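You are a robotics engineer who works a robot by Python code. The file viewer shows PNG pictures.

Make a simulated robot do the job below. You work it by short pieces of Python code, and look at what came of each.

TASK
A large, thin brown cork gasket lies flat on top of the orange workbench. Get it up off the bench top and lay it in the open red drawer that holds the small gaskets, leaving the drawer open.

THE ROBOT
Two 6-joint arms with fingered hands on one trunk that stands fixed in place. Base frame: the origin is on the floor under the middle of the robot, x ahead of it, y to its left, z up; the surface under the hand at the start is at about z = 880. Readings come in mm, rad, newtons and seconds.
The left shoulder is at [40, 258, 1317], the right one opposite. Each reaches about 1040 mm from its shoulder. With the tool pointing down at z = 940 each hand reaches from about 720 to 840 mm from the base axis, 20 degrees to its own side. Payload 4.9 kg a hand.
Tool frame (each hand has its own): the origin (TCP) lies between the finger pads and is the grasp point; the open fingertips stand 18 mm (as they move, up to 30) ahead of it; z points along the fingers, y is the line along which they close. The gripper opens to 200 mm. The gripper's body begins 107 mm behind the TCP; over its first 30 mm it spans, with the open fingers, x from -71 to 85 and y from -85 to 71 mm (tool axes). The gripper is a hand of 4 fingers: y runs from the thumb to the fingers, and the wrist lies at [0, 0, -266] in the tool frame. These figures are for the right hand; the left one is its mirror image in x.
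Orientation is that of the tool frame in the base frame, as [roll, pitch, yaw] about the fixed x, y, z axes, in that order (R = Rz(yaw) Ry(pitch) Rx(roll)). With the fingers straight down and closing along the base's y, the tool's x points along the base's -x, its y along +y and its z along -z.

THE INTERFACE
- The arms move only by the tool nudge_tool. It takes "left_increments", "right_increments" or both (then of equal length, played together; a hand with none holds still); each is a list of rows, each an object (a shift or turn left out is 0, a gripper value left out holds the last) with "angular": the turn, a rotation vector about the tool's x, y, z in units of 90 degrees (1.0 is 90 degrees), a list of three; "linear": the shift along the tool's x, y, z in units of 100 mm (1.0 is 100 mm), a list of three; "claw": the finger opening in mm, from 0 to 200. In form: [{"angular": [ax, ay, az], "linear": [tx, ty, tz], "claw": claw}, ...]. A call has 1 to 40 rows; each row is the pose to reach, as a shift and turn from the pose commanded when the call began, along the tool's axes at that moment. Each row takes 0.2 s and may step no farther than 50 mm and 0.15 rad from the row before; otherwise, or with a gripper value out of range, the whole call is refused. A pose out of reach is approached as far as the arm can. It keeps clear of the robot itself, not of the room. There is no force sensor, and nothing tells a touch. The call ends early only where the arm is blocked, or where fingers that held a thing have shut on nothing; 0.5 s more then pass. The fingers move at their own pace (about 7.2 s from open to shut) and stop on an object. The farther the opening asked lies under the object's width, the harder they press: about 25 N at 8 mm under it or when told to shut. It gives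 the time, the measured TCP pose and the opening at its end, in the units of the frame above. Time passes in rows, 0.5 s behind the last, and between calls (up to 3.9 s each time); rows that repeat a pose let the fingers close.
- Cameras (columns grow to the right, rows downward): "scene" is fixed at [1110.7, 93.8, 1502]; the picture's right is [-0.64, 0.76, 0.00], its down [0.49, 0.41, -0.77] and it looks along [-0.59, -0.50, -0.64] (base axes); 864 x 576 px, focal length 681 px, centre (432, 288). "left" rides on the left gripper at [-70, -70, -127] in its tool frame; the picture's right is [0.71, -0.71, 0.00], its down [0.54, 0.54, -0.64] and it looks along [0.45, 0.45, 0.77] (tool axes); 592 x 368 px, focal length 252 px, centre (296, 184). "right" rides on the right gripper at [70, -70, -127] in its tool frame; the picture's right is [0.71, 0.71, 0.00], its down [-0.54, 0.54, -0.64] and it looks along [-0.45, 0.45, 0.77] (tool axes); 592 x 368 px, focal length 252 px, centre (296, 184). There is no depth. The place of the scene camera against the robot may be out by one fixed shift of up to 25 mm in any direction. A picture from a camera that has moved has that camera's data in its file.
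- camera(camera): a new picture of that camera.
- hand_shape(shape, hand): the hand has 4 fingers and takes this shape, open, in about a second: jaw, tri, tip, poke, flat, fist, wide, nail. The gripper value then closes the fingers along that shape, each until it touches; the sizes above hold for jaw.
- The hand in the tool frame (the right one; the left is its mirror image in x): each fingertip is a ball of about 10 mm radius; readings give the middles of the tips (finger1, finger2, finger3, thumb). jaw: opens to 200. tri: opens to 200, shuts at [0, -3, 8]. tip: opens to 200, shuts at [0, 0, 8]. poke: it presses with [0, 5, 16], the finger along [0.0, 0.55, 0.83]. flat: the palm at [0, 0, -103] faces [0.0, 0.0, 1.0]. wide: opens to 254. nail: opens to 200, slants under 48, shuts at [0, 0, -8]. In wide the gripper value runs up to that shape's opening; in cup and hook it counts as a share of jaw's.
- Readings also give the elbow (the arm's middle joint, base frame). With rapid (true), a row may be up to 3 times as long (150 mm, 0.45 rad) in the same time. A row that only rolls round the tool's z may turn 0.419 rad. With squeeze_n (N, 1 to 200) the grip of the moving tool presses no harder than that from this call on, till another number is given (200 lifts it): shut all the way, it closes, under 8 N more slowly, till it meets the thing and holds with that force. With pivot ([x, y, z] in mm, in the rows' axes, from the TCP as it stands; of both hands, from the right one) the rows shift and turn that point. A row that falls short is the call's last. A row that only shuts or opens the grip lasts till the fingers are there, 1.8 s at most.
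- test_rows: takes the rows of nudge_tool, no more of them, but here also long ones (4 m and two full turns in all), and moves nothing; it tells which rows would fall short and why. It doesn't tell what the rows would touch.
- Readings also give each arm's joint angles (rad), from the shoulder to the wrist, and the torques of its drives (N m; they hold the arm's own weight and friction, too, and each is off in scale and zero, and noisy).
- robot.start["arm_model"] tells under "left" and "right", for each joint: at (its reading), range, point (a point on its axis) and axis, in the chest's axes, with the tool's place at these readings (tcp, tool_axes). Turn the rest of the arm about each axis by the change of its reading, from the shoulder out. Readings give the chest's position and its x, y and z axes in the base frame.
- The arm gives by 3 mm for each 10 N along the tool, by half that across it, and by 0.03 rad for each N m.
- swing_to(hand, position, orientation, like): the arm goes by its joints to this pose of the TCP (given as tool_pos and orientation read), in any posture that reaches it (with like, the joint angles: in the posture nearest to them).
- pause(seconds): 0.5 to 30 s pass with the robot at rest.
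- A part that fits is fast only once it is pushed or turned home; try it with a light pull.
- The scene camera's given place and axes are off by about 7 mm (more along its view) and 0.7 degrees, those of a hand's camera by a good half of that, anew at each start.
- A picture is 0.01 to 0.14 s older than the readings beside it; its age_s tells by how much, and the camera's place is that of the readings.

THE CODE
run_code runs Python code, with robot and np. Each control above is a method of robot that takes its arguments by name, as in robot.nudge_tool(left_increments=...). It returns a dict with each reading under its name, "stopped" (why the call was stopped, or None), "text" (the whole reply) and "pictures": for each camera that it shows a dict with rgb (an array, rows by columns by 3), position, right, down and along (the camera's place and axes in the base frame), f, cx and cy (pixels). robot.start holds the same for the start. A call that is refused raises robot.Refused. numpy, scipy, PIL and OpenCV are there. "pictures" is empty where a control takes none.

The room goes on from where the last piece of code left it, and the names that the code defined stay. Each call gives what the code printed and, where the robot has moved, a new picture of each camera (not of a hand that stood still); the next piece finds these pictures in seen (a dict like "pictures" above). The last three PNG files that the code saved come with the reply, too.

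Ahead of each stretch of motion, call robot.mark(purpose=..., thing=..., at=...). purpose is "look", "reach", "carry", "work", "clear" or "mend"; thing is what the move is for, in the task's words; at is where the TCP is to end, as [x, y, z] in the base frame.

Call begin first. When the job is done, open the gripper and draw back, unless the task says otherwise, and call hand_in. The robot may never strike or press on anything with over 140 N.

Request:
begin()

```text
The code runs in /workdir/runs/start0.
time: 0.0
left_tool_pos: [737.3, -9.4, 1096.0]
left_orientation: [3.141, 0.002, 2.7]
left_width: 199.9
left_shape: jaw
left_fingertips: [[-109.8, -0.3, 7.6], [0.0, 110.3, 9.0], [110.1, -0.6, 7.9], [-0.1, -110.2, 7.6]]
left_joint angles: [1.251, -0.391, 0.0, 0.691, 0.909, -2.571, 2.496]
left_joint torques: [29.04, -5.38, -4.08, 15.72, -0.3, 0.32, -0.25]
left_elbow: [377.3, 116.7, 1241.1]
right_tool_pos: [484.8, -552.3, 1155.7]
right_orientation: [3.14, -0.001, 2.703]
right_width: 200.1
right_shape: jaw
right_fingertips: [[108.7, 0.0, 6.9], [0.2, 109.3, 8.5], [-108.9, -0.6, 7.3], [-0.1, -110.0, 7.8]]
right_joint angles: [-0.117, 2.058, 0.0, 1.754, 2.524, -1.639, -0.475]
right_joint torques: [16.87, 21.84, -0.34, -5.24, 0.03, -0.16, -0.16]
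right_elbow: [94.8, -586.6, 1488.6]
chest position: [-0.6, -0.5, 1317.2]
chest axes: [[1.0, 0.0, 0.0], [0.0, 1.0, 0.0], [0.0, 0.0, 1.0]]
at 0 s; pictures: scene, right, left
```

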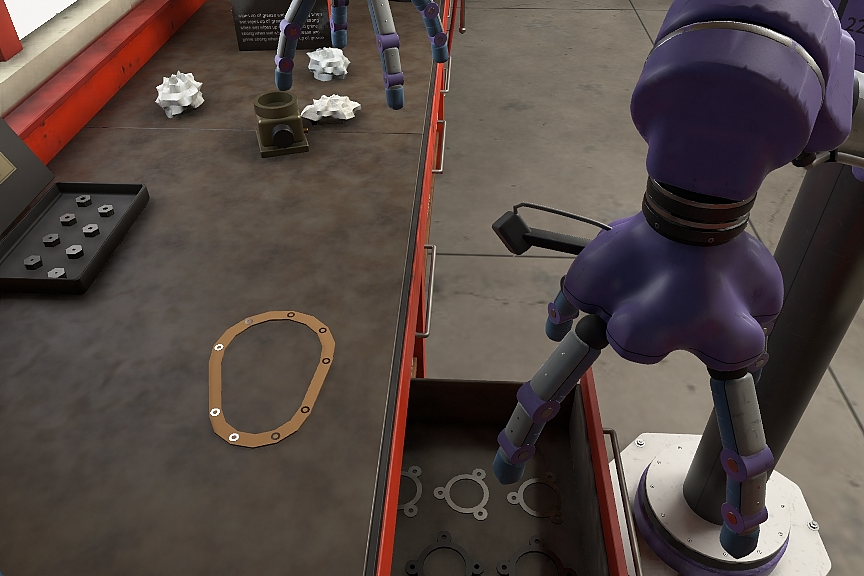

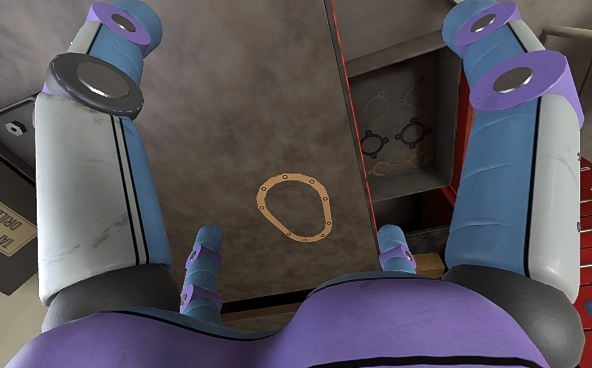

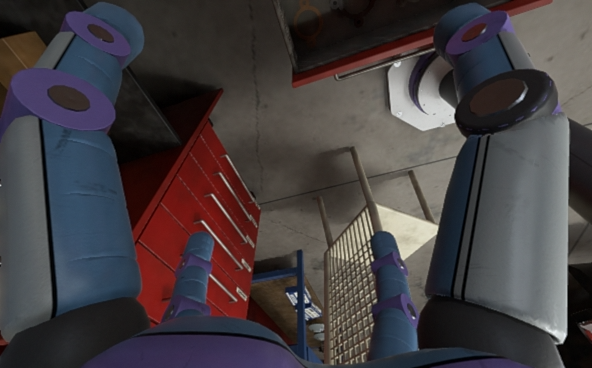

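```python
import json
from PIL import Image
s=robot.start
print(s.keys())
print(s['text'] if 'text' in s else '')
for k,p in s['pictures'].items():
    print(k,{a:(b if a!='rgb' else b.shape) for a,b in p.items()})
print(s['arm_model'])
for k,p in s['pictures'].items():
    im=Image.fromarray(p['rgb']); im=im.resize((im.width*2,im.height*2),Image.LANCZOS); im.save(f'{k}0.png')
```

```text
dict_keys(['stopped', 'text', 'time', 'left_tool_pos', 'left_orientation', 'left_width', 'left_shape', 'left_fingertips', 'left_joint angles', 'left_joint torques', 'left_elbow', 'right_tool_pos', 'right_orientation', 'right_width', 'right_shape', 'right_fingertips', 'right_joint angles', 'right_joint torques', 'right_elbow', 'chest position', 'chest axes', 'pictures', 'arm_model'])
time: 0.0
left_tool_pos: [737.3, -9.4, 1096.0]
left_orientation: [3.141, 0.002, 2.7]
left_width: 199.9
left_shape: jaw
left_fingertips: [[-109.8, -0.3, 7.6], [0.0, 110.3, 9.0], [110.1, -0.6, 7.9], [-0.1, -110.2, 7.6]]
left_joint angles: [1.251, -0.391, 0.0, 0.691, 0.909, -2.571, 2.496]
left_joint torques: [29.04, -5.38, -4.08, 15.72, -0.3, 0.32, -0.25]
left_elbow: [377.3, 116.7, 1241.1]
right_tool_pos: [484.8, -552.3, 1155.7]
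right_orientation: [3.14, -0.001, 2.703]
right_width: 200.1
right_shape: jaw
right_fingertips: [[108.7, 0.0, 6.9], [0.2, 109.3, 8.5], [-108.9, -0.6, 7.3], [-0.1, -110.0, 7.8]]
right_joint angles: [-0.117, 2.058, 0.0, 1.754, 2.524, -1.639, -0.475]
right_joint torques: [16.87, 21.84, -0.34, -5.24, 0.03, -0.16, -0.16]
right_elbow: [94.8, -586.6, 1488.6]
chest position: [-0.6, -0.5, 1317.2]
chest axes: [[1.0, 0.0, 0.0], [0.0, 1.0, 0.0], [0.0, 0.0, 1.0]]
scene {'position': array([1110.7,   93.8, 1502. ]), 'right': array([-0.6442,  0.7648,  0.    ]), 'down': array([ 0.4884,  0.4114, -0.7696]), 'along': array([-0.5886, -0.4958, -0.6386]), 'f': 680.8, 'cx': 432.0, 'cy': 288.0, 'age_s': 0.127, 'rgb': (576, 864, 3)}
right {'position': array([ 391.3, -585.7, 1284.4]), 'right': array([-3.390e-01,  9.408e-01, -6.000e-04]), 'down': array([0.72  , 0.2599, 0.6435]), 'along': array([ 0.6055,  0.2177, -0.7655]), 'f': 251.6, 'cx': 296.0, 'cy': 184.0, 'age_s': 0.14, 'rgb': (368, 592, 3)}
left {'position': array([ 768.8, -101.6, 1223.6]), 'right': array([-9.406e-01, -3.394e-01, -5.000e-04]), 'down': array([-0.2606,  0.7211,  0.6419]), 'along': array([-0.2175,  0.604 , -0.7668]), 'f': 251.6, 'cx': 296.0, 'cy': 184.0, 'age_s': 0.127, 'rgb': (368, 592, 3)}
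{'left': {'at': [1.2514, -0.3913, 0.0, 0.69045, 0.91019, -2.5707, 2.49547], 'range': [[-1.15192, 2.96706], [-0.40143, 2.56563], [0.0, 0.0], [0.03491, 2.51327], [-2.86234, 2.86234], [-2.86234, 2.86234], [-3.00197, 3.00197]], 'point': [[40.0, 181.6, 0.0], [40.0, 258.1, 0.0], [138.3, 215.4, -32.5], [377.8, 115.8, -77.2], [499.8, 70.4, -58.8], [736.9, -9.2, 44.3], [736.9, -9.2, -10.7]], 'axis': [[0.0, -1.0, 0.0], [0.314, 0.0, 0.9494], [0.0, 0.0, 0.0], [-0.3622, -0.9244, 0.1198], [-0.8766, 0.2941, -0.3809], [-0.8475, -0.178, 0.5], [-0.0002, -0.0001, 1.0]], 'slides': [False, False, False, False, False, False, False], 'tcp': [737.0, -9.2, -221.4], 'tool_axes': [[-0.9051, 0.4252, -0.0001], [0.4253, 0.9051, 0.0002], [0.0002, 0.0001, -1.0]]}, 'right': {'at': [-0.11624, 2.05827, 0.0, 1.75388, 2.52375, -1.63921, -0.47456], 'range': [[-1.15192, 2.96706], [-0.40143, 2.56563], [0.0, 0.0], [0.03491, 2.51327], [-2.86234, 2.86234], [-2.86234, 2.86234], [-3.00197, 3.00197]], 'point': [[40.0, -181.7, 0.0], [40.0, -258.1, 0.0], [46.1, -357.0, 52.1], [92.8, -587.8, 169.8], [223.6, -595.8, 158.8], [485.1, -552.3, 105.0], [485.1, -552.3, 50.0]], 'axis': [[0.0, -1.0, 0.0], [-0.9933, 0.0, 0.1159], [0.0, 0.0, 0.0], [0.1024, 0.4683, 0.8776], [0.9668, 0.1609, -0.1987], [0.5288, -0.6859, -0.5], [0.0002, -0.0001, -1.0]], 'slides': [False, False, False, False, False, False, False], 'tcp': [485.2, -552.3, -160.7], 'tool_axes': [[-0.9049, 0.4256, -0.0003], [0.4256, 0.9049, 0.0], [0.0002, -0.0001, -1.0]]}}
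at 0 s; pictures: scene0.png, right0.png, left0.png
```

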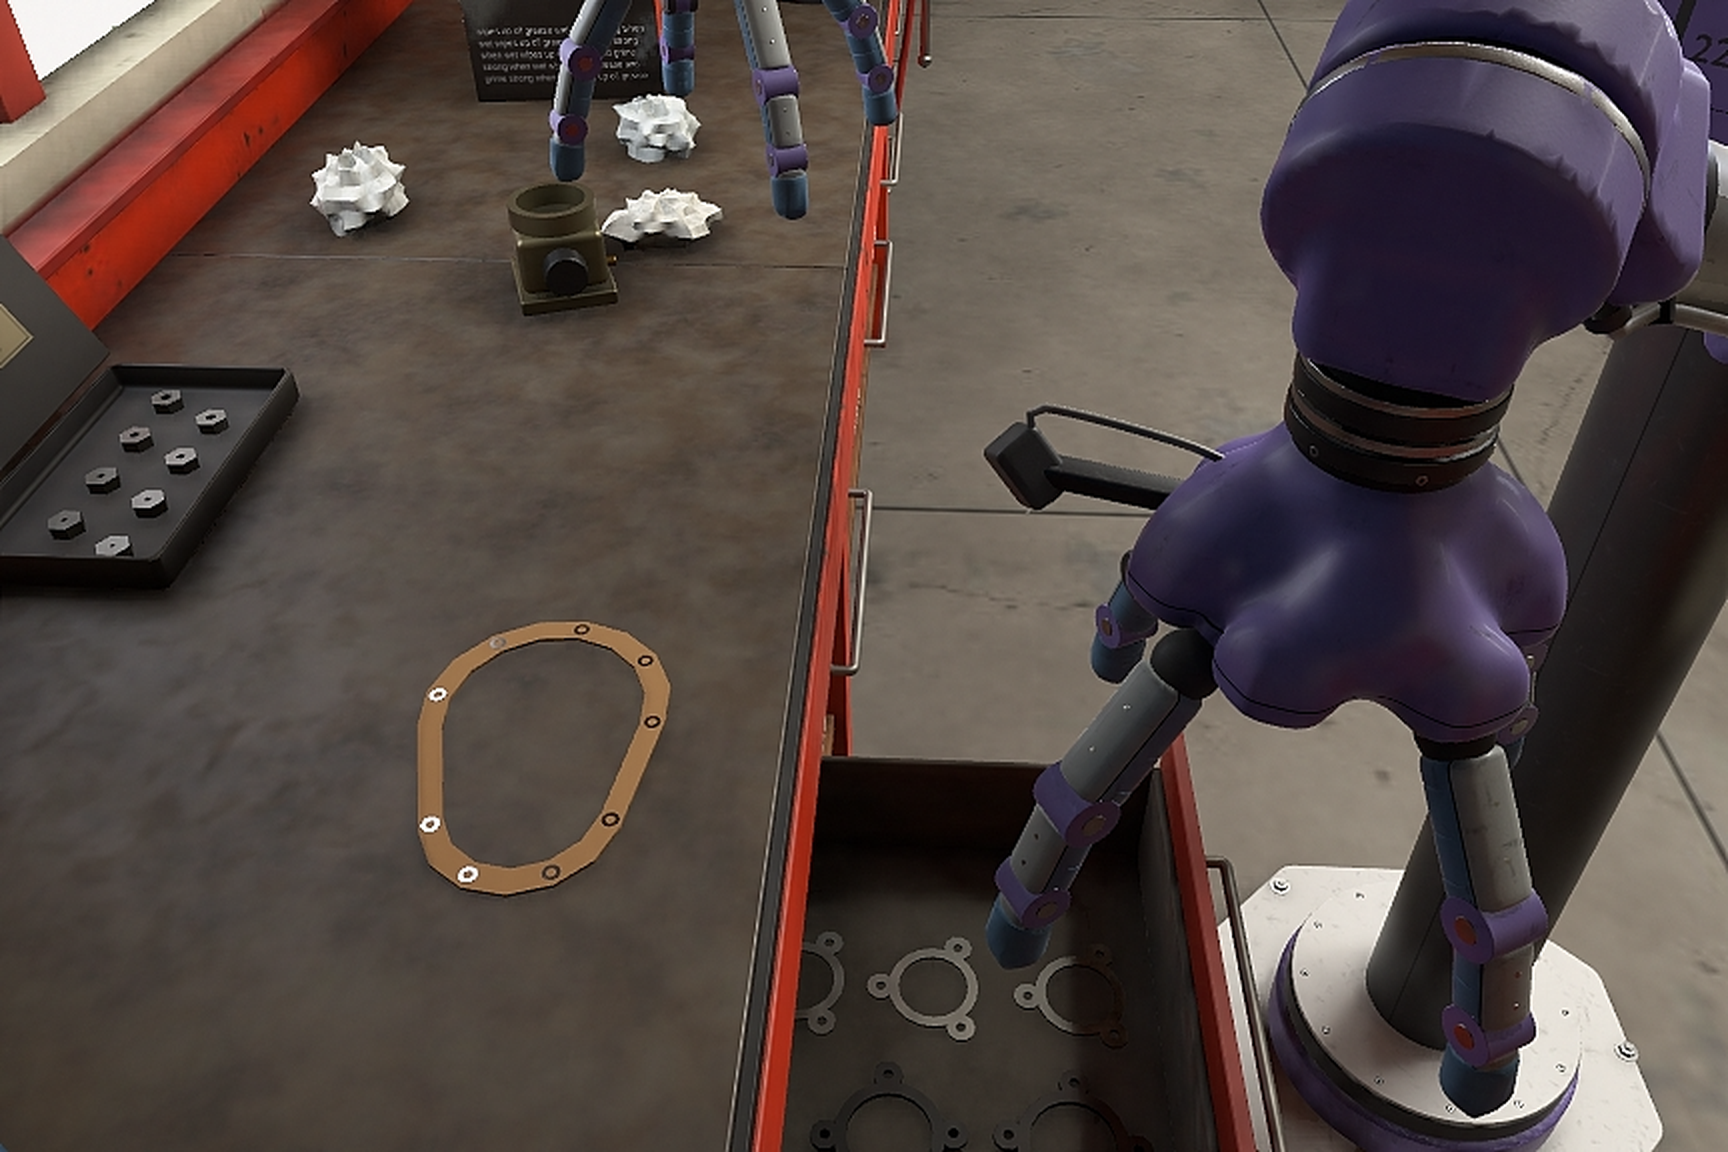

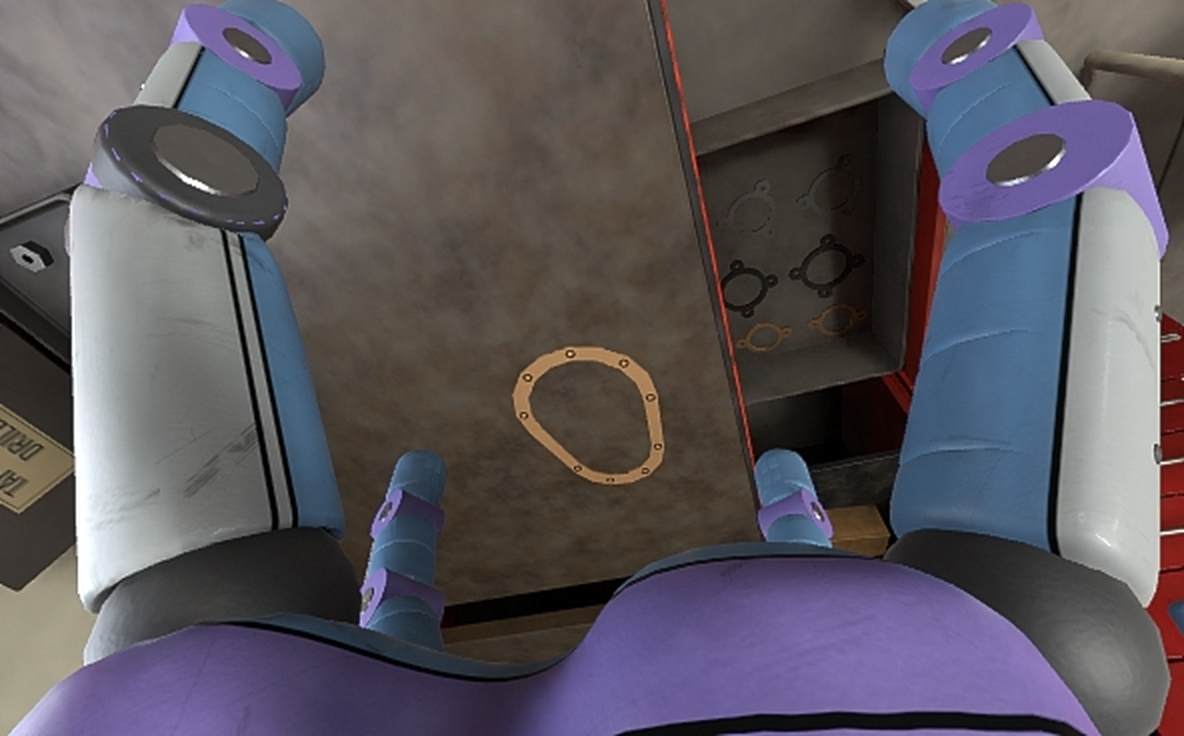

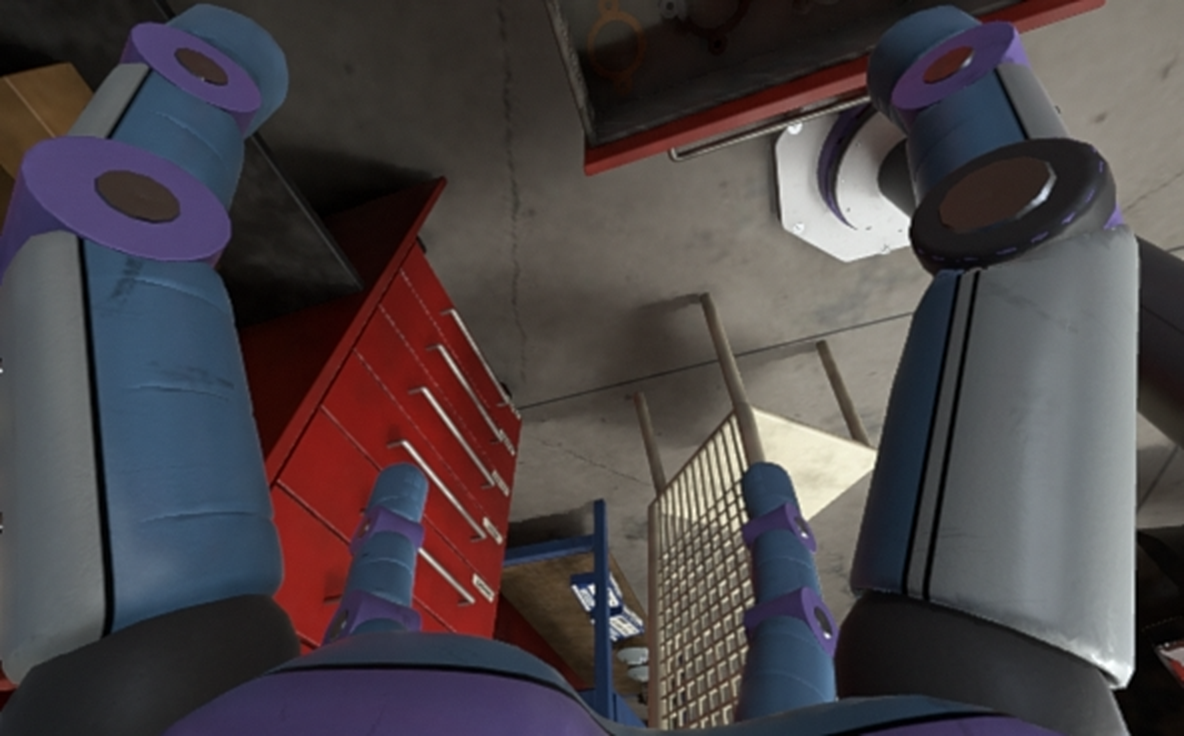

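```python
import cv2
from scipy.spatial.transform import Rotation as Rot
np.set_printoptions(precision=1,suppress=True,linewidth=150)
def ray(p,u,v):
    d=np.array(p['along'])+np.array(p['right'])*(u-p['cx'])/p['f']+np.array(p['down'])*(v-p['cy'])/p['f']
    return np.array(p['position'],float),d/np.linalg.norm(d)
def onz(p,u,v,z):
    o,d=ray(p,u,v); return o+d*(z-o[2])/d[2]
def proj(p,X):
    r=np.array(X,float)-p['position']; z=r@p['along']
    return np.stack([p['cx']+p['f']*(r@p['right'])/z,p['cy']+p['f']*(r@p['down'])/z],-1)
def tri(*obs):
    A=np.zeros((3,3));b=np.zeros(3);rs=[]
    for p,u,v in obs:
        o,d=ray(p,u,v);M=np.eye(3)-np.outer(d,d);A+=M;b+=M@o;rs.append((o,M))
    X=np.linalg.solve(A,b)
    return X,[round(float(np.linalg.norm(M@(X-o))),1) for o,M in rs]
P0=robot.start['pictures']
S,Rr,Ll=P0['scene'],P0['right'],P0['left']
hs=np.array([(582,629),(645,660),(652,721),(610,820),(551,872),(467,874),(430,824),(437,694),(498,642)])/2
hr=np.array([(570,353),(624,363),(650,397),(658,446),(645,471),(610,480),(577,468),(524,415),(528,377)])/2
for a,b in zip(hs,hr):
    print(onz(S,*a,880),onz(Rr,*b,880),tri((S,*a),(Rr,*b)))
def topview(p,z,x0,x1,y0,y1,sc=1.5):
    # image: right = +x, up = +y
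    xs=np.arange(x0,x1,1/sc);ys=np.arange(y1,y0,-1/sc)
    X,Y=np.meshgrid(xs,ys);uv=proj(p,np.stack([X,Y,np.full_like(X,z)],-1)).astype(np.float32)-0.5
    im=cv2.remap(p['rgb'],uv[...,0],uv[...,1],cv2.INTER_CUBIC)
    im=(255*(im/255.)**0.75).astype(np.uint8)
    for x in range(int(np.ceil(x0/100))*100,int(x1),100):
        c=int((x-x0)*sc);cv2.line(im,(c,0),(c,im.shape[0]),(0,255,0),1);cv2.putText(im,str(x),(c+2,12),0,0.45,(255,255,0),1)
    for y in range(int(np.ceil(y0/100))*100,int(y1),100):
        r=int((y1-y)*sc);cv2.line(im,(0,r),(im.shape[1],r),(0,255,0),1);cv2.putText(im,str(y),(2,r-2),0,0.45,(255,255,0),1)
    return im
Image.fromarray(topview(S,880,200,1100,-800,200,1.1)).save('a.png')
Image.fromarray(topview(Rr,880,200,1100,-800,200,1.1)).save('b.png')
```

```text
[ 704.9 -499.9  880. ] [ 699.9 -498.7  880. ] (array([ 702.9, -499.6,  878.2]), [2.0, 2.0])
[ 698.3 -444.2  880. ] [ 693.5 -441.7  880. ] (array([ 696.3, -442.9,  878.8]), [2.5, 2.5])
[ 734.1 -399.2  880. ] [ 728.8 -396.3  880. ] (array([ 731.9, -397.6,  878.9]), [2.8, 2.8])
[ 805.6 -358.6  880. ] [ 799.8 -354.1  880. ] (array([ 803.4, -355.9,  879.4]), [3.5, 3.5])
[ 852.7 -355.5  880. ] [ 848.9 -349.6  880. ] (array([ 851.2, -351.9,  880.7]), [3.3, 3.3])
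[ 884.2 -390.8  880. ] [ 881.  -384.8  880. ] (array([ 883.1, -386.9,  880.9]), [3.1, 3.1])
[ 875.6 -437.   880. ] [ 872.5 -432.7  880. ] (array([ 874.7, -434.2,  880.3]), [2.5, 2.5])
[ 807.1 -523.5  880. ] [ 803.3 -519.9  880. ] (array([ 806.1, -521.3,  879.5]), [2.3, 2.3])
[ 750.2 -533.3  880. ] [ 746.1 -530.6  880. ] (array([ 748.9, -531.9,  879. ]), [2.1, 2.1])
at 0 s; pictures: a.png, b.png
```

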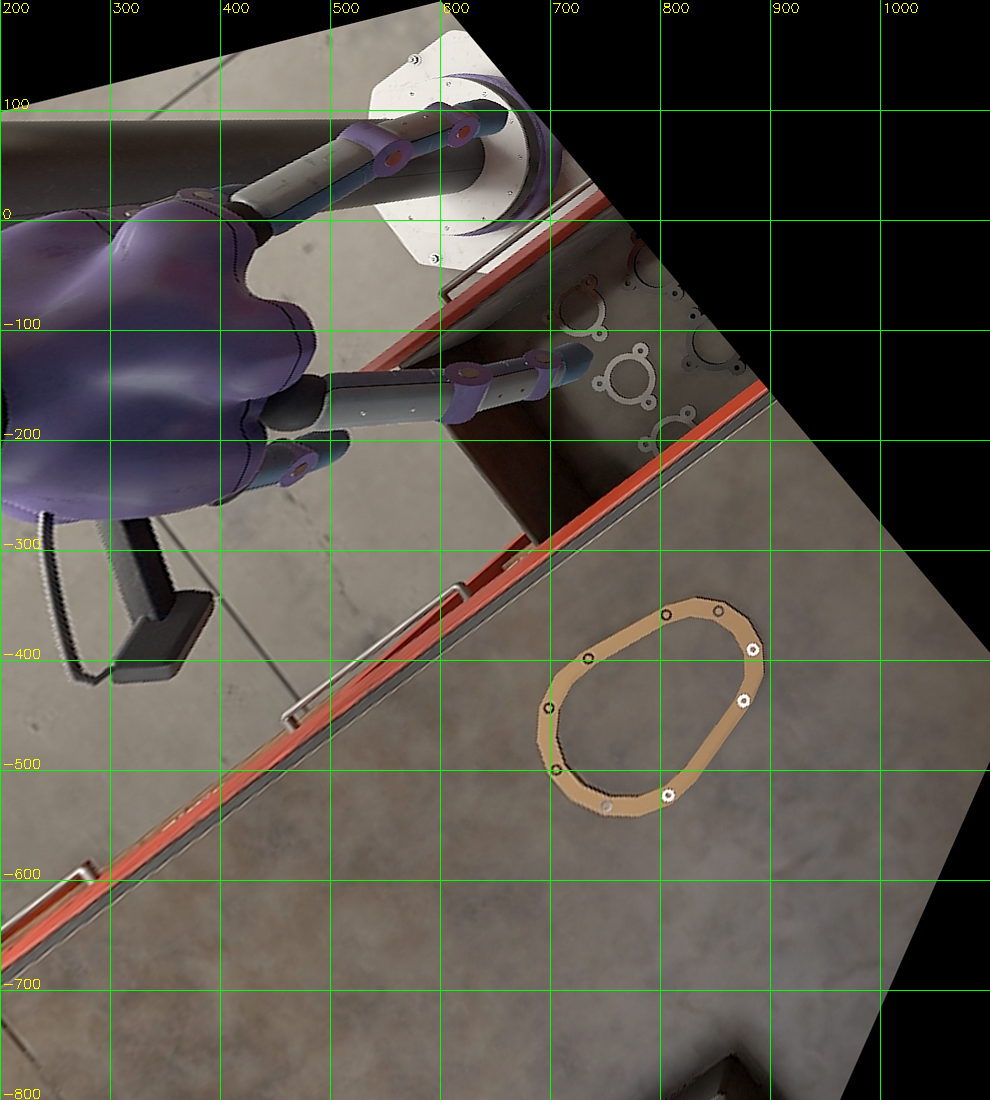

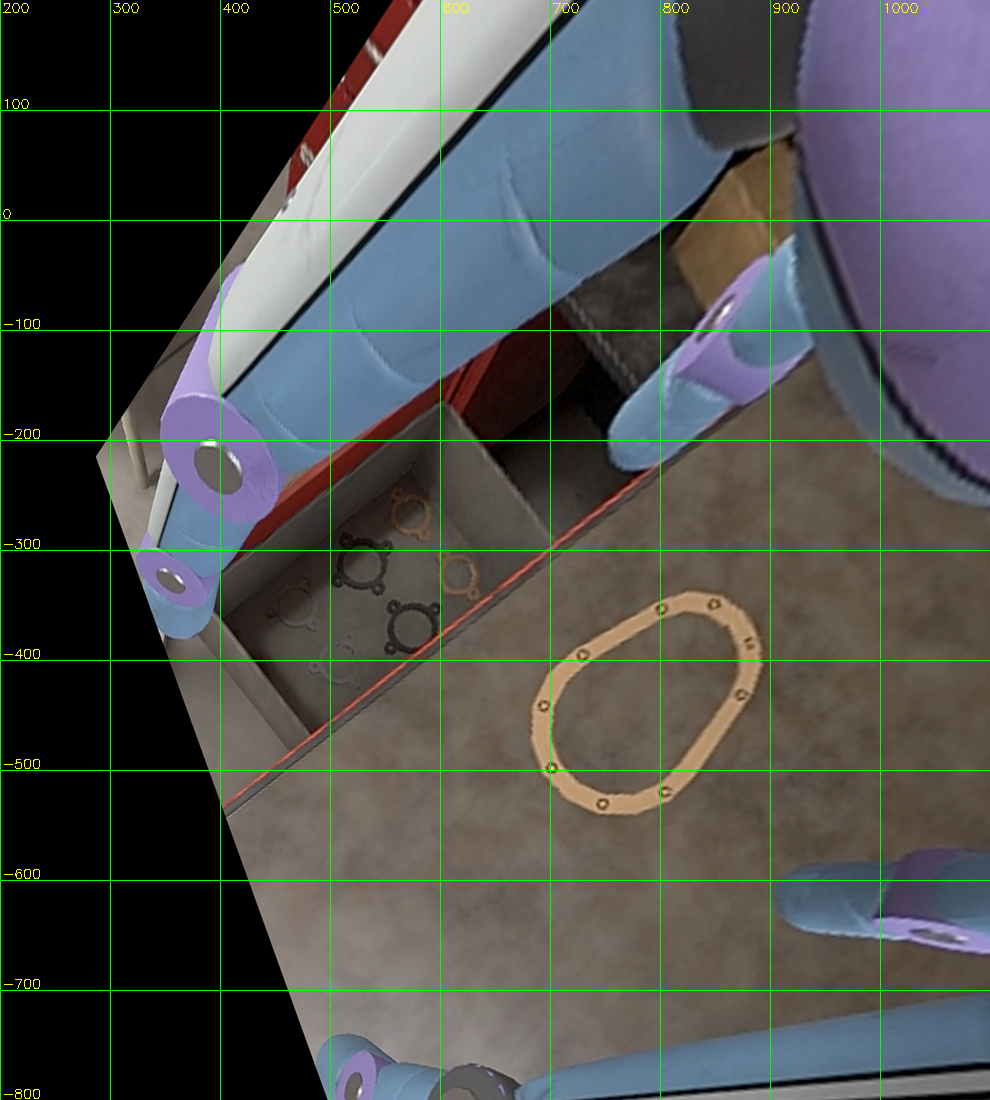

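```python
def crop(p,u0,v0,u1,v1,sc,name,g=0.7,grid=20):
    im=p['rgb'][v0:v1,u0:u1]
    im=cv2.resize(im,None,fx=sc,fy=sc,interpolation=cv2.INTER_CUBIC)
    im=np.ascontiguousarray((255*(im/255.)**g).astype(np.uint8))
    if grid:
        for u in range(int(np.ceil(u0/grid))*grid,u1,grid):
            c=int((u-u0)*sc);cv2.line(im,(c,0),(c,8),(0,255,0),1);cv2.putText(im,str(u),(c+2,20),0,0.4,(255,255,0),1)
        for v in range(int(np.ceil(v0/grid))*grid,v1,grid):
            r=int((v-v0)*sc);cv2.line(im,(0,r),(8,r),(0,255,0),1);cv2.putText(im,str(v),(10,r+4),0,0.4,(255,255,0),1)
    Image.fromarray(im).save(name)
crop(S,190,290,450,470,6,'a.png',0.9)
crop(Rr,320,10,480,230,6,'b.png',0.55)
crop(S,350,340,660,576,5,'c.png',0.55)
```

```text
at 0 s; pictures: a.png, b.png, c.png
```

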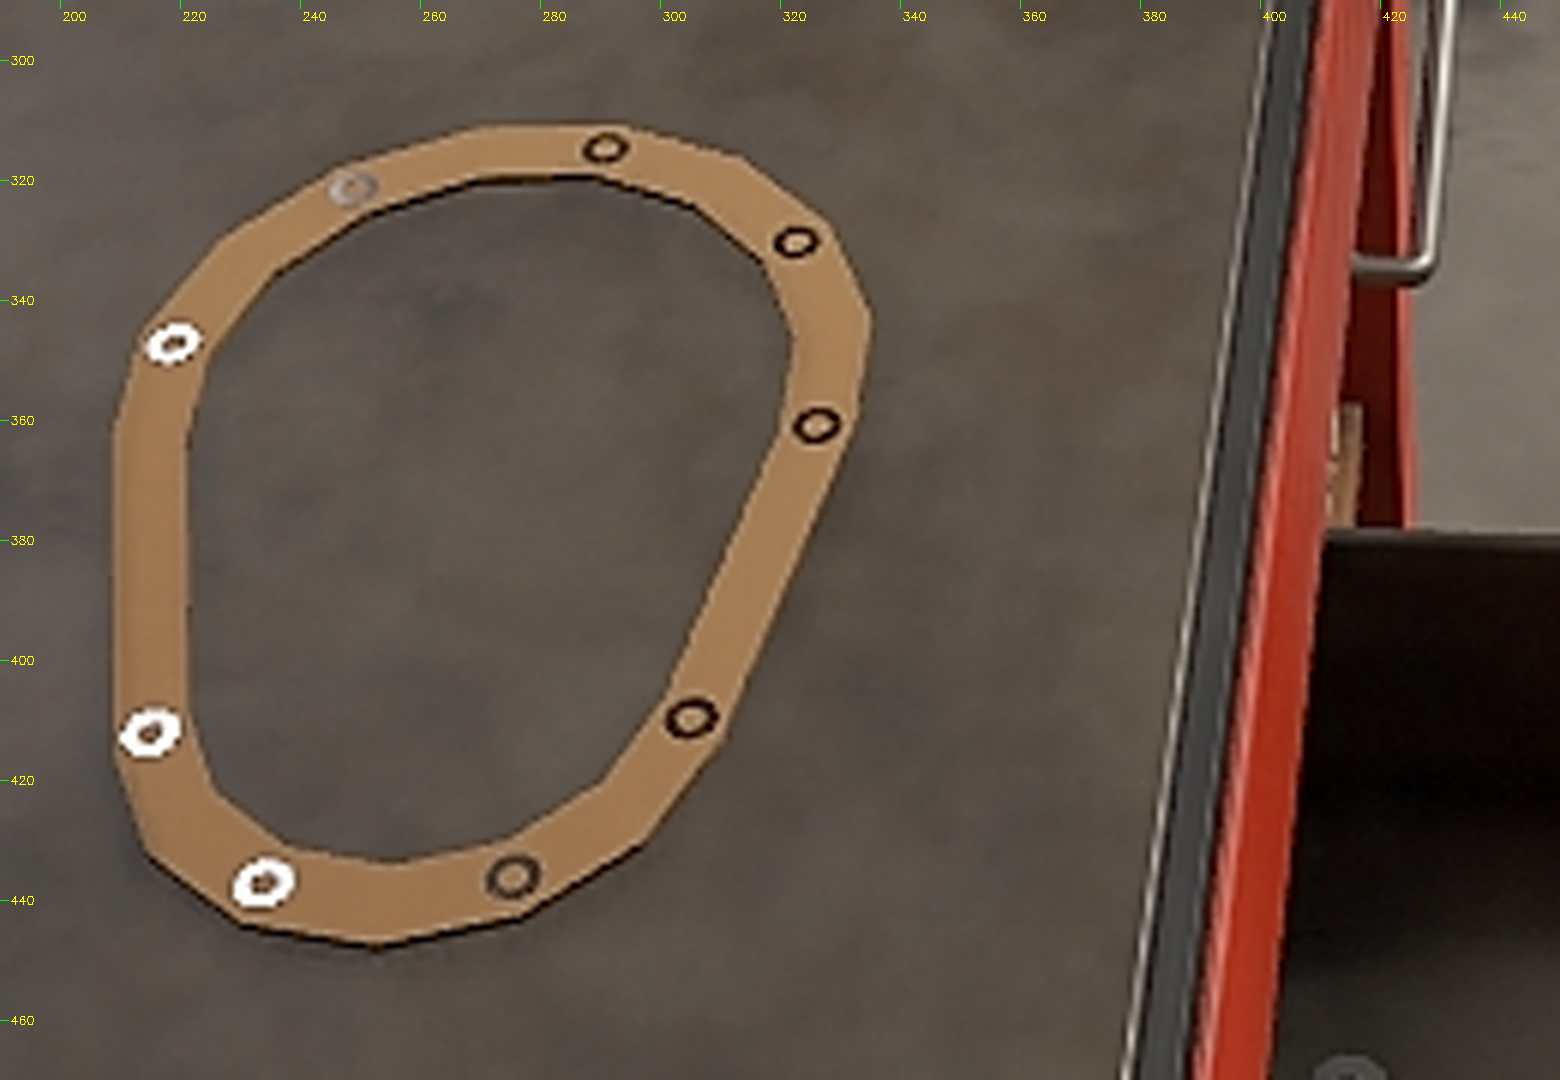

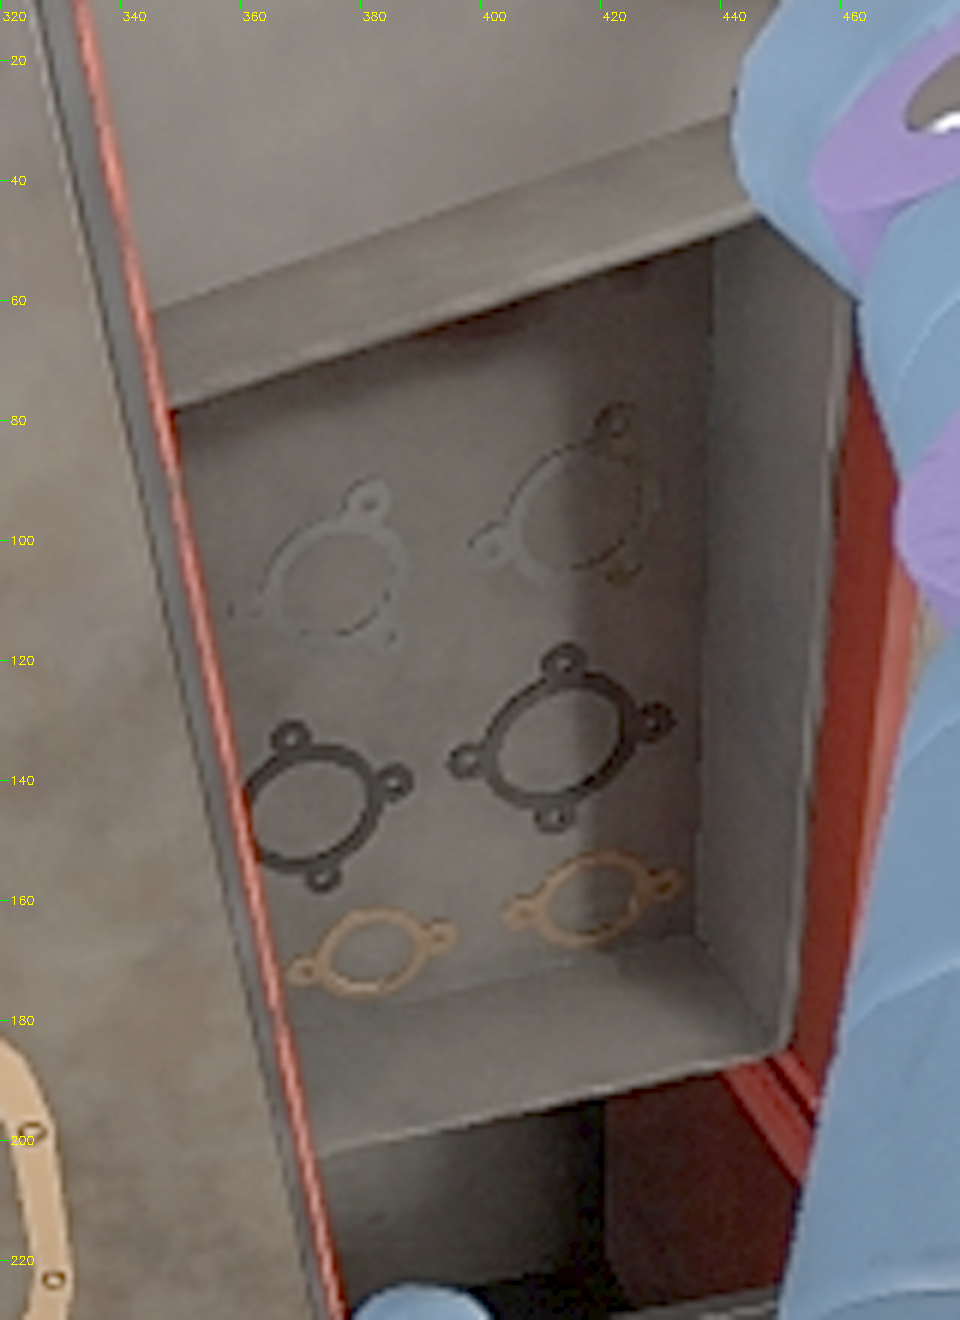

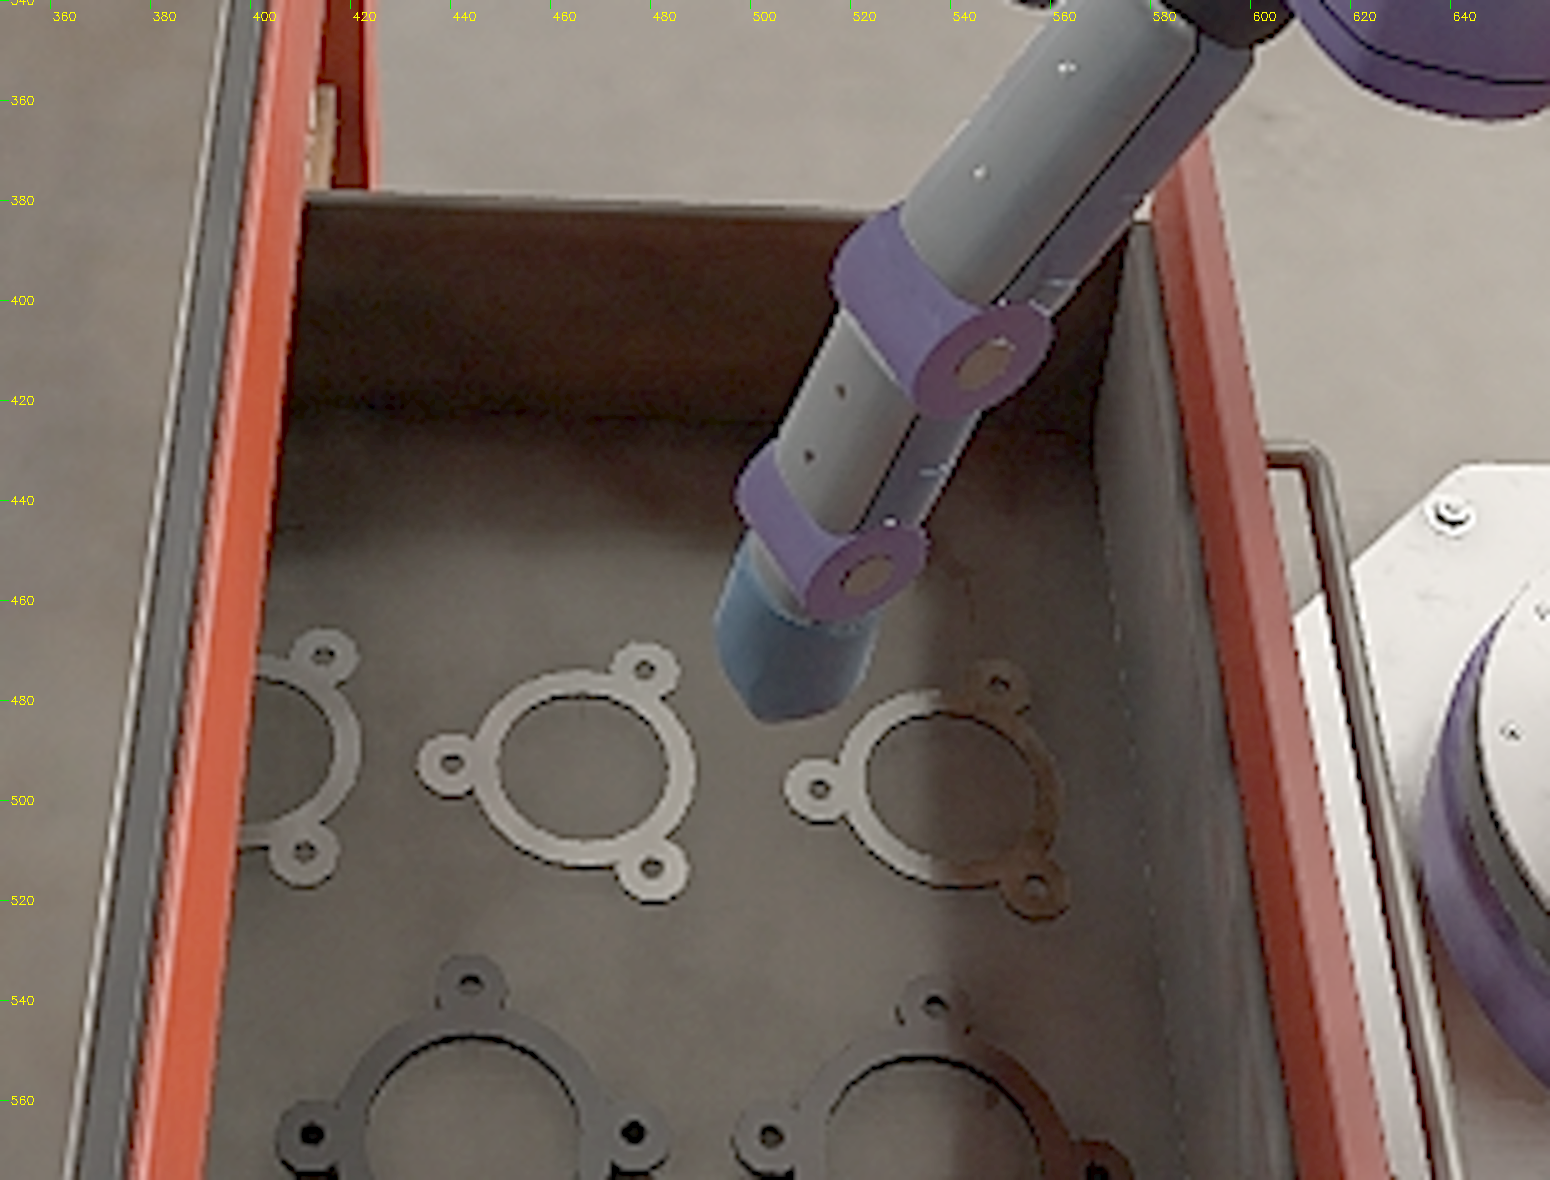

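```python
for a,b in [((479,473.6),(381.5,93.5)),((549.8,476.8),(422.8,80.5)),((514,498),(402,101.3)),((444,537),(368.3,133.2)),((537,541),(414,120.5))]:
    print(tri((S,*a),(Rr,*b)))
# bench edge
e1=onz(S,190+1268/6,290+10/6,880); e2=onz(S,190+1127/6,290+1075/6,880); e3=onz(S,350+70/5,340+1175/5,880); e0=onz(S,433,62,880)
print(e0,e1,e2,e3)
r1=onz(Rr,320+38/6,10+10/6,880); r2=onz(Rr,320+312/6,10+1300/6,880); print(r1,r2)
print(np.degrees(np.arctan2(*(e3-e1)[1::-1])),np.degrees(np.arctan2(*(r2-r1)[1::-1])))
crop(Ll,240,0,592,140,4,'a.png',0.5)
crop(S,340,440,440,576,9,'b.png',0.8,10)
crop(S,390,0,490,200,6,'c.png',0.8,10)
```

```text
(array([ 558.9, -268.8,  568.6]), [2.3, 2.3])
(array([ 488.9, -179.2,  565.9]), [1.6, 1.6])
(array([ 558.7, -199.9,  567.6]), [2.5, 2.5])
(array([ 682.2, -240.4,  570.4]), [2.6, 2.6])
(array([ 597.3, -131.2,  569.4]), [3.1, 3.1])
[-109.7 -931.   880. ] [ 571.7 -417.2  880. ] [ 810.3 -236.   880. ] [ 905.1 -163.7  880. ]
[ 415.3 -534.4  880. ] [ 776.4 -249.4  880. ]
37.24529318618392 38.27568725373265
at 0 s; pictures: a.png, b.png, c.png
```

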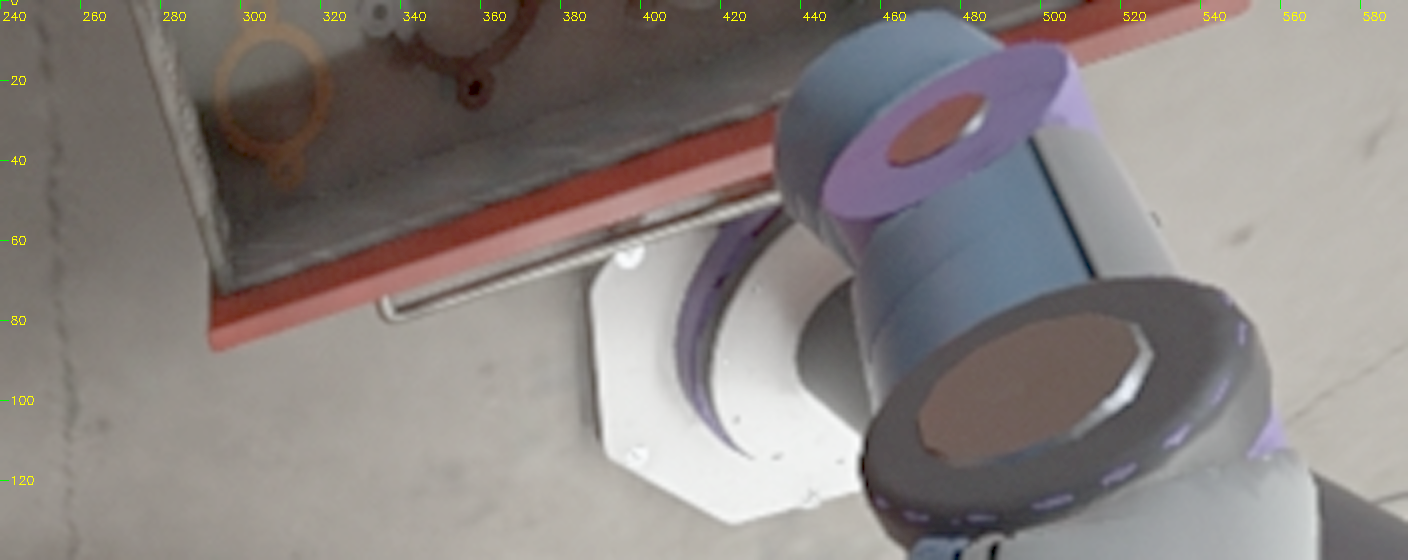

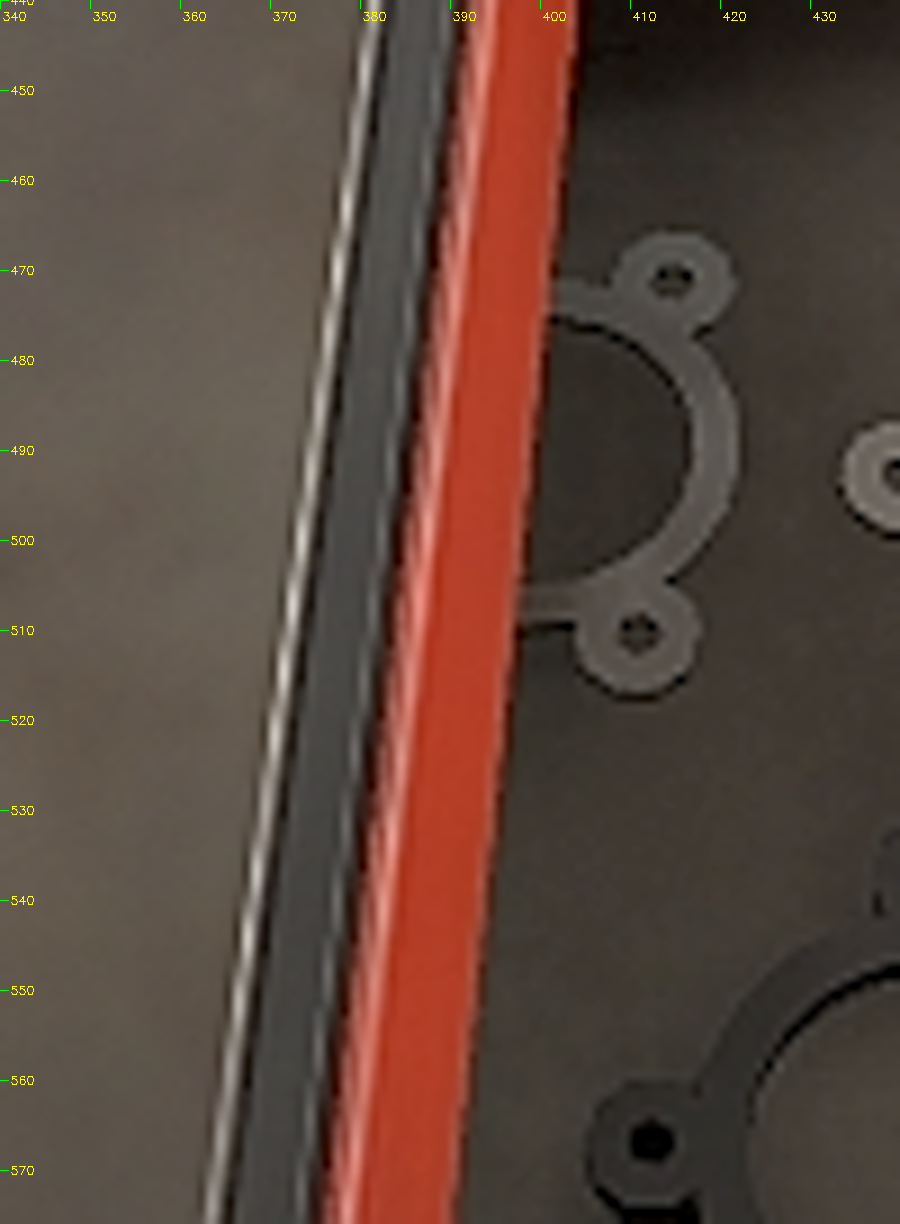

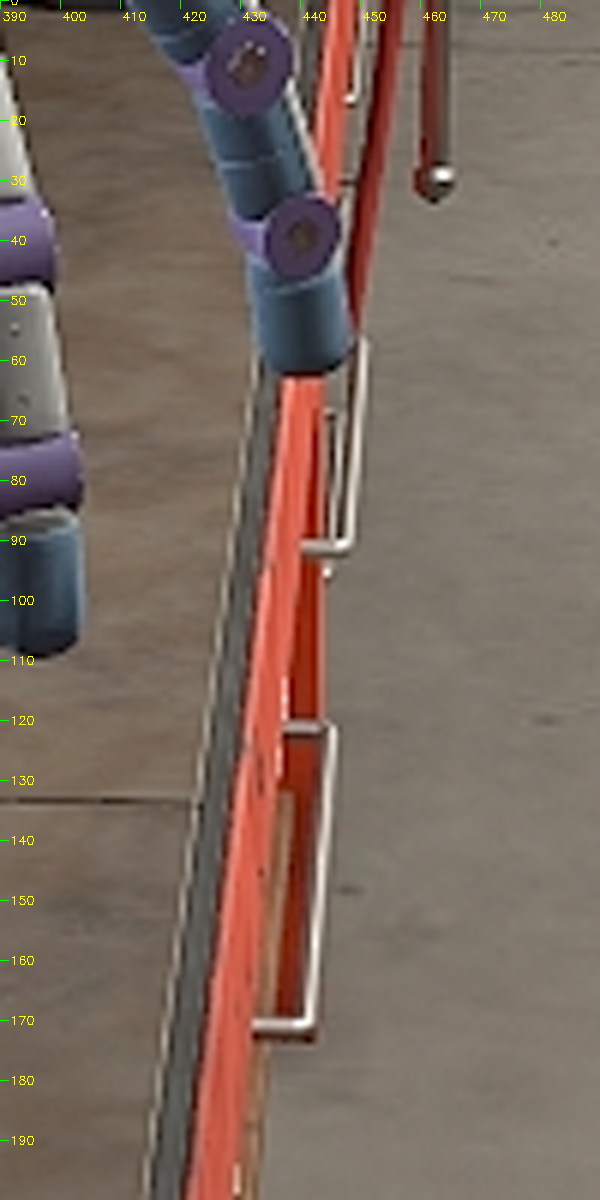

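```python
th=np.radians(37.8)
U=np.array([np.cos(th),np.sin(th),0]);V=np.array([-np.sin(th),np.cos(th),0]);O=np.array([690.,-322.,0])
def uv(X): X=np.array(X)-O; return np.array([X@U,X@V,X[2]])
def xyz(u,v,z): return O+u*U+v*V+np.array([0,0,z])
print('edge',[uv(e) for e in (e1,e2,e3,r1,r2)])
# far front rim corner: right cam & left cam
X,e=tri((Rr,320+785/6,10+1048/6),(Ll,240+222/4,292/4));print('rim far front',X,uv(X),e)
X,e=tri((Rr,320+662/6,10+884/6),(Ll,240+287/4,172/4));print('ear',X,uv(X),e)
X,e=tri((Rr,320+655/6,10+720/6),(Ll,240+475/4,89/4),(S,350+1098/5,340+1172/5));print('ear',X,uv(X),e)
X,e=tri((S,350+1215/5,340+140/5),(Ll,240+1250/4,2));print('panel near',X,uv(X),e)
for z in (640,650,660,670,680):
    print(z,'near rim S',uv(onz(S,411,379,z)),uv(onz(S,577,385,z)),'R',uv(onz(Rr,348,78.5,z)),uv(onz(Rr,446,46,z)),'far rim',uv(onz(Rr,373,203,z)),uv(onz(Rr,451,185,z)))
print('floor corner near front S',uv(onz(S,350+1095/5,340+435/5,567)),'far front R',uv(onz(Rr,320+695/6,10+935/6,567)))
for z in (670,690,710,730):
    print(z,'panel top S',uv(onz(S,350+1335/5,340+1175/5,z)),uv(onz(S,350+1393/5,340+1175/5,z)),'L',uv(onz(Ll,240+212/4,330/4,z)),uv(onz(Ll,240+214/4,350/4,z)),uv(onz(Ll,240+1250/4,2,z)),'R',uv(onz(Rr,320+885/6,10+600/6,z)),uv(onz(Rr,320+912/6,10+600/6,z)))
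for z in (880,860,840,820,800):
    print(z,'front lower S',uv(onz(S,404,440,z)),'R',uv(onz(Rr,320+175/6,10+415/6,z)))
# gasket outline
outer=np.array([(480,126),(625,125),(740,157),(832,222),(873,320),(857,418),(727,738),(645,842),(522,914),(377,945),(243,922),(148,850),(113,755),(113,430),(140,335),(218,242),(340,165)])/6+[190,290]
inner=np.array([(478,178),(595,174),(695,203),(763,260),(793,340),(781,425),(665,700),(603,782),(505,838),(392,864),(290,848),(217,795),(189,720),(187,445),(210,355),(272,272),(372,212)])/6+[190,290]
off=np.array([-3,3,0])
Go=np.array([onz(S,*a,880) for a in outer])+off;Gi=np.array([onz(S,*a,880) for a in inner])+off
def cen(P):
    x,y=P[:,0],P[:,1];x2,y2=np.roll(x,-1),np.roll(y,-1);c=x*y2-x2*y;A=c.sum()/2
    return A,np.array([((x+x2)*c).sum(),((y+y2)*c).sum()])/(6*A)
Ao,co=cen(Go);Ai,ci=cen(Gi);com=(Ao*co-Ai*ci)/(Ao-Ai);print('com',com,uv([*com,880]),Ao-Ai)
for a,b in zip(Go,Gi): print(a,b,round(np.linalg.norm(a-b),1),uv(a))
```

```text
edge [array([-151.8,   -2.7,  880. ]), array([147.7,  -5.7, 880. ]), array([266.9,  -6.8, 880. ]), array([-347.3,    0.6,  880. ]), array([112.7,   4.4, 880. ])]
rim far front [713.3  51.3 671.3] [247.2 280.7 671.3] [3.2, 3.2]
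ear [691.    3.7 571.7] [200.4 256.8 571.7] [3.0, 3.0]
ear [609.6 -68.2 568.8] [ 92.  249.8 568.8] [5.6, 2.7, 3.2]
panel near [ 277.6 -231.9  612.4] [-270.7  323.9  612.4] [0.9, 0.9]
640 near rim S [-206.1    2.8  640. ] [-203.7  284.4  640. ] R [-167.2   34.7  640. ] [-169.3  261.2  640. ] far rim [286.5  41.4 640. ] [281.9 300.5 640. ]
650 near rim S [-196.9    3.6  650. ] [-194.6  281.9  650. ] R [-170.7   33.8  650. ] [-172.8  256.7  650. ] far rim [275.9  40.3 650. ] [271.4 295.5 650. ]
660 near rim S [-187.7    4.4  660. ] [-185.4  279.4  660. ] R [-174.3   32.9  660. ] [-176.3  252.3  660. ] far rim [265.3  39.3 660. ] [260.8 290.4 660. ]
670 near rim S [-178.5    5.2  670. ] [-176.2  276.9  670. ] R [-177.9   31.9  670. ] [-179.9  247.8  670. ] far rim [254.7  38.3 670. ] [250.3 285.4 670. ]
680 near rim S [-169.3    6.   680. ] [-167.   274.4  680. ] R [-181.5   31.   680. ] [-183.4  243.4  680. ] far rim [244.1  37.2 680. ] [239.7 280.3 680. ]
floor corner near front S [-172.7  276.7  567. ] far front R [247.9 280.8 567. ]
670 panel top S [145.9 287.8 670. ] [145.3 302.6 670. ] L [259.1 294.6 670. ] [261.4 304.9 670. ] [-226.1  304.4  670. ] R [ -6.5 308.3 670. ] [ -2.9 319.3 670. ]
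690 panel top S [156.5 282.6 690. ] [155.9 297.  690. ] L [256.9 288.5 690. ] [259.1 298.5 690. ] [-210.8  297.9  690. ] R [-19.2 297.5 690. ] [-15.8 308.  690. ]
710 panel top S [167.1 277.4 710. ] [166.5 291.4 710. ] L [254.7 282.4 710. ] [256.8 292.  710. ] [-195.5  291.5  710. ] R [-31.9 286.6 710. ] [-28.6 296.8 710. ]
730 panel top S [177.7 272.2 730. ] [177.1 285.8 730. ] L [252.4 276.3 730. ] [254.5 285.5 730. ] [-180.2  285.   730. ] R [-44.7 275.7 730. ] [-41.5 285.6 730. ]
880 front lower S [107.7  19.8 880. ] R [-251.5   13.9  880. ]
860 front lower S [ 92.3  18.1 860. ] R [-244.2   15.8  860. ]
840 front lower S [ 76.9  16.5 840. ] R [-237.    17.8  840. ]
820 front lower S [ 61.4  14.9 820. ] R [-229.8   19.7  820. ]
800 front lower S [ 46.   13.2 800. ] R [-222.5   21.7  800. ]
com [ 786.4 -439.4] [   4.2 -151.9  880. ] -9381.38688746748
[ 715.7 -524.5  880. ] [ 727.5 -511.   880. ] 17.9 [-103.8 -175.8  880. ]
[ 694.1 -499.4  880. ] [ 709.6 -491.8  880. ] 17.2 [-105.5 -142.7  880. ]
[ 684.5 -471.1  880. ] [ 701.5 -467.3  880. ] 17.4 [ -95.7 -114.4  880. ]
[ 686.  -439.2  880. ] [ 704.3 -441.9  880. ] 18.5 [-75.  -90.2 880. ]
[ 701.8 -409.5  880. ] [ 717.2 -418.3  880. ] 17.7 [-44.4 -76.4 880. ]
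[ 724.5 -390.6  880. ] [ 736.3 -401.4  880. ] 16.0 [-14.8 -75.3 880. ]
[ 801.  -346.6  880. ] [ 802.3 -363.2  880. ] 16.6 [ 72.6 -87.5 880. ]
[ 828.2 -339.6  880. ] [ 823.8 -356.8  880. ] 17.8 [ 98.5 -98.6 880. ]
[ 854.3 -344.4  880. ] [ 844.8 -360.7  880. ] 18.9 [ 116.1 -118.4  880. ]
[ 876.3 -359.5  880. ] [ 862.6 -372.3  880. ] 18.8 [ 124.3 -143.8  880. ]
[ 889.1 -382.8  880. ] [ 872.7 -390.1  880. ] 18.0 [ 120.1 -170.1  880. ]
[ 890.4 -410.4  880. ] [ 873.8 -411.2  880. ] 16.6 [ 104.2 -192.6  880. ]
[ 880.8 -434.8  880. ] [ 865.9 -430.7  880. ] 15.4 [  81.6 -206.   880. ]
[ 828.  -508.1  880. ] [ 820.6 -492.5  880. ] 17.2 [  -5.  -231.6  880. ]
[ 807.1 -527.4  880. ] [ 801.1 -510.8  880. ] 17.7 [ -33.4 -234.1  880. ]
[ 778.2 -538.6  880. ] [ 776.5 -521.6  880. ] 17.1 [ -63.1 -225.2  880. ]
[ 744.8 -538.4  880. ] [ 750.  -520.3  880. ] 18.8 [ -89.3 -204.5  880. ]
at 0 s; pictures: none, as the robot has not moved
```

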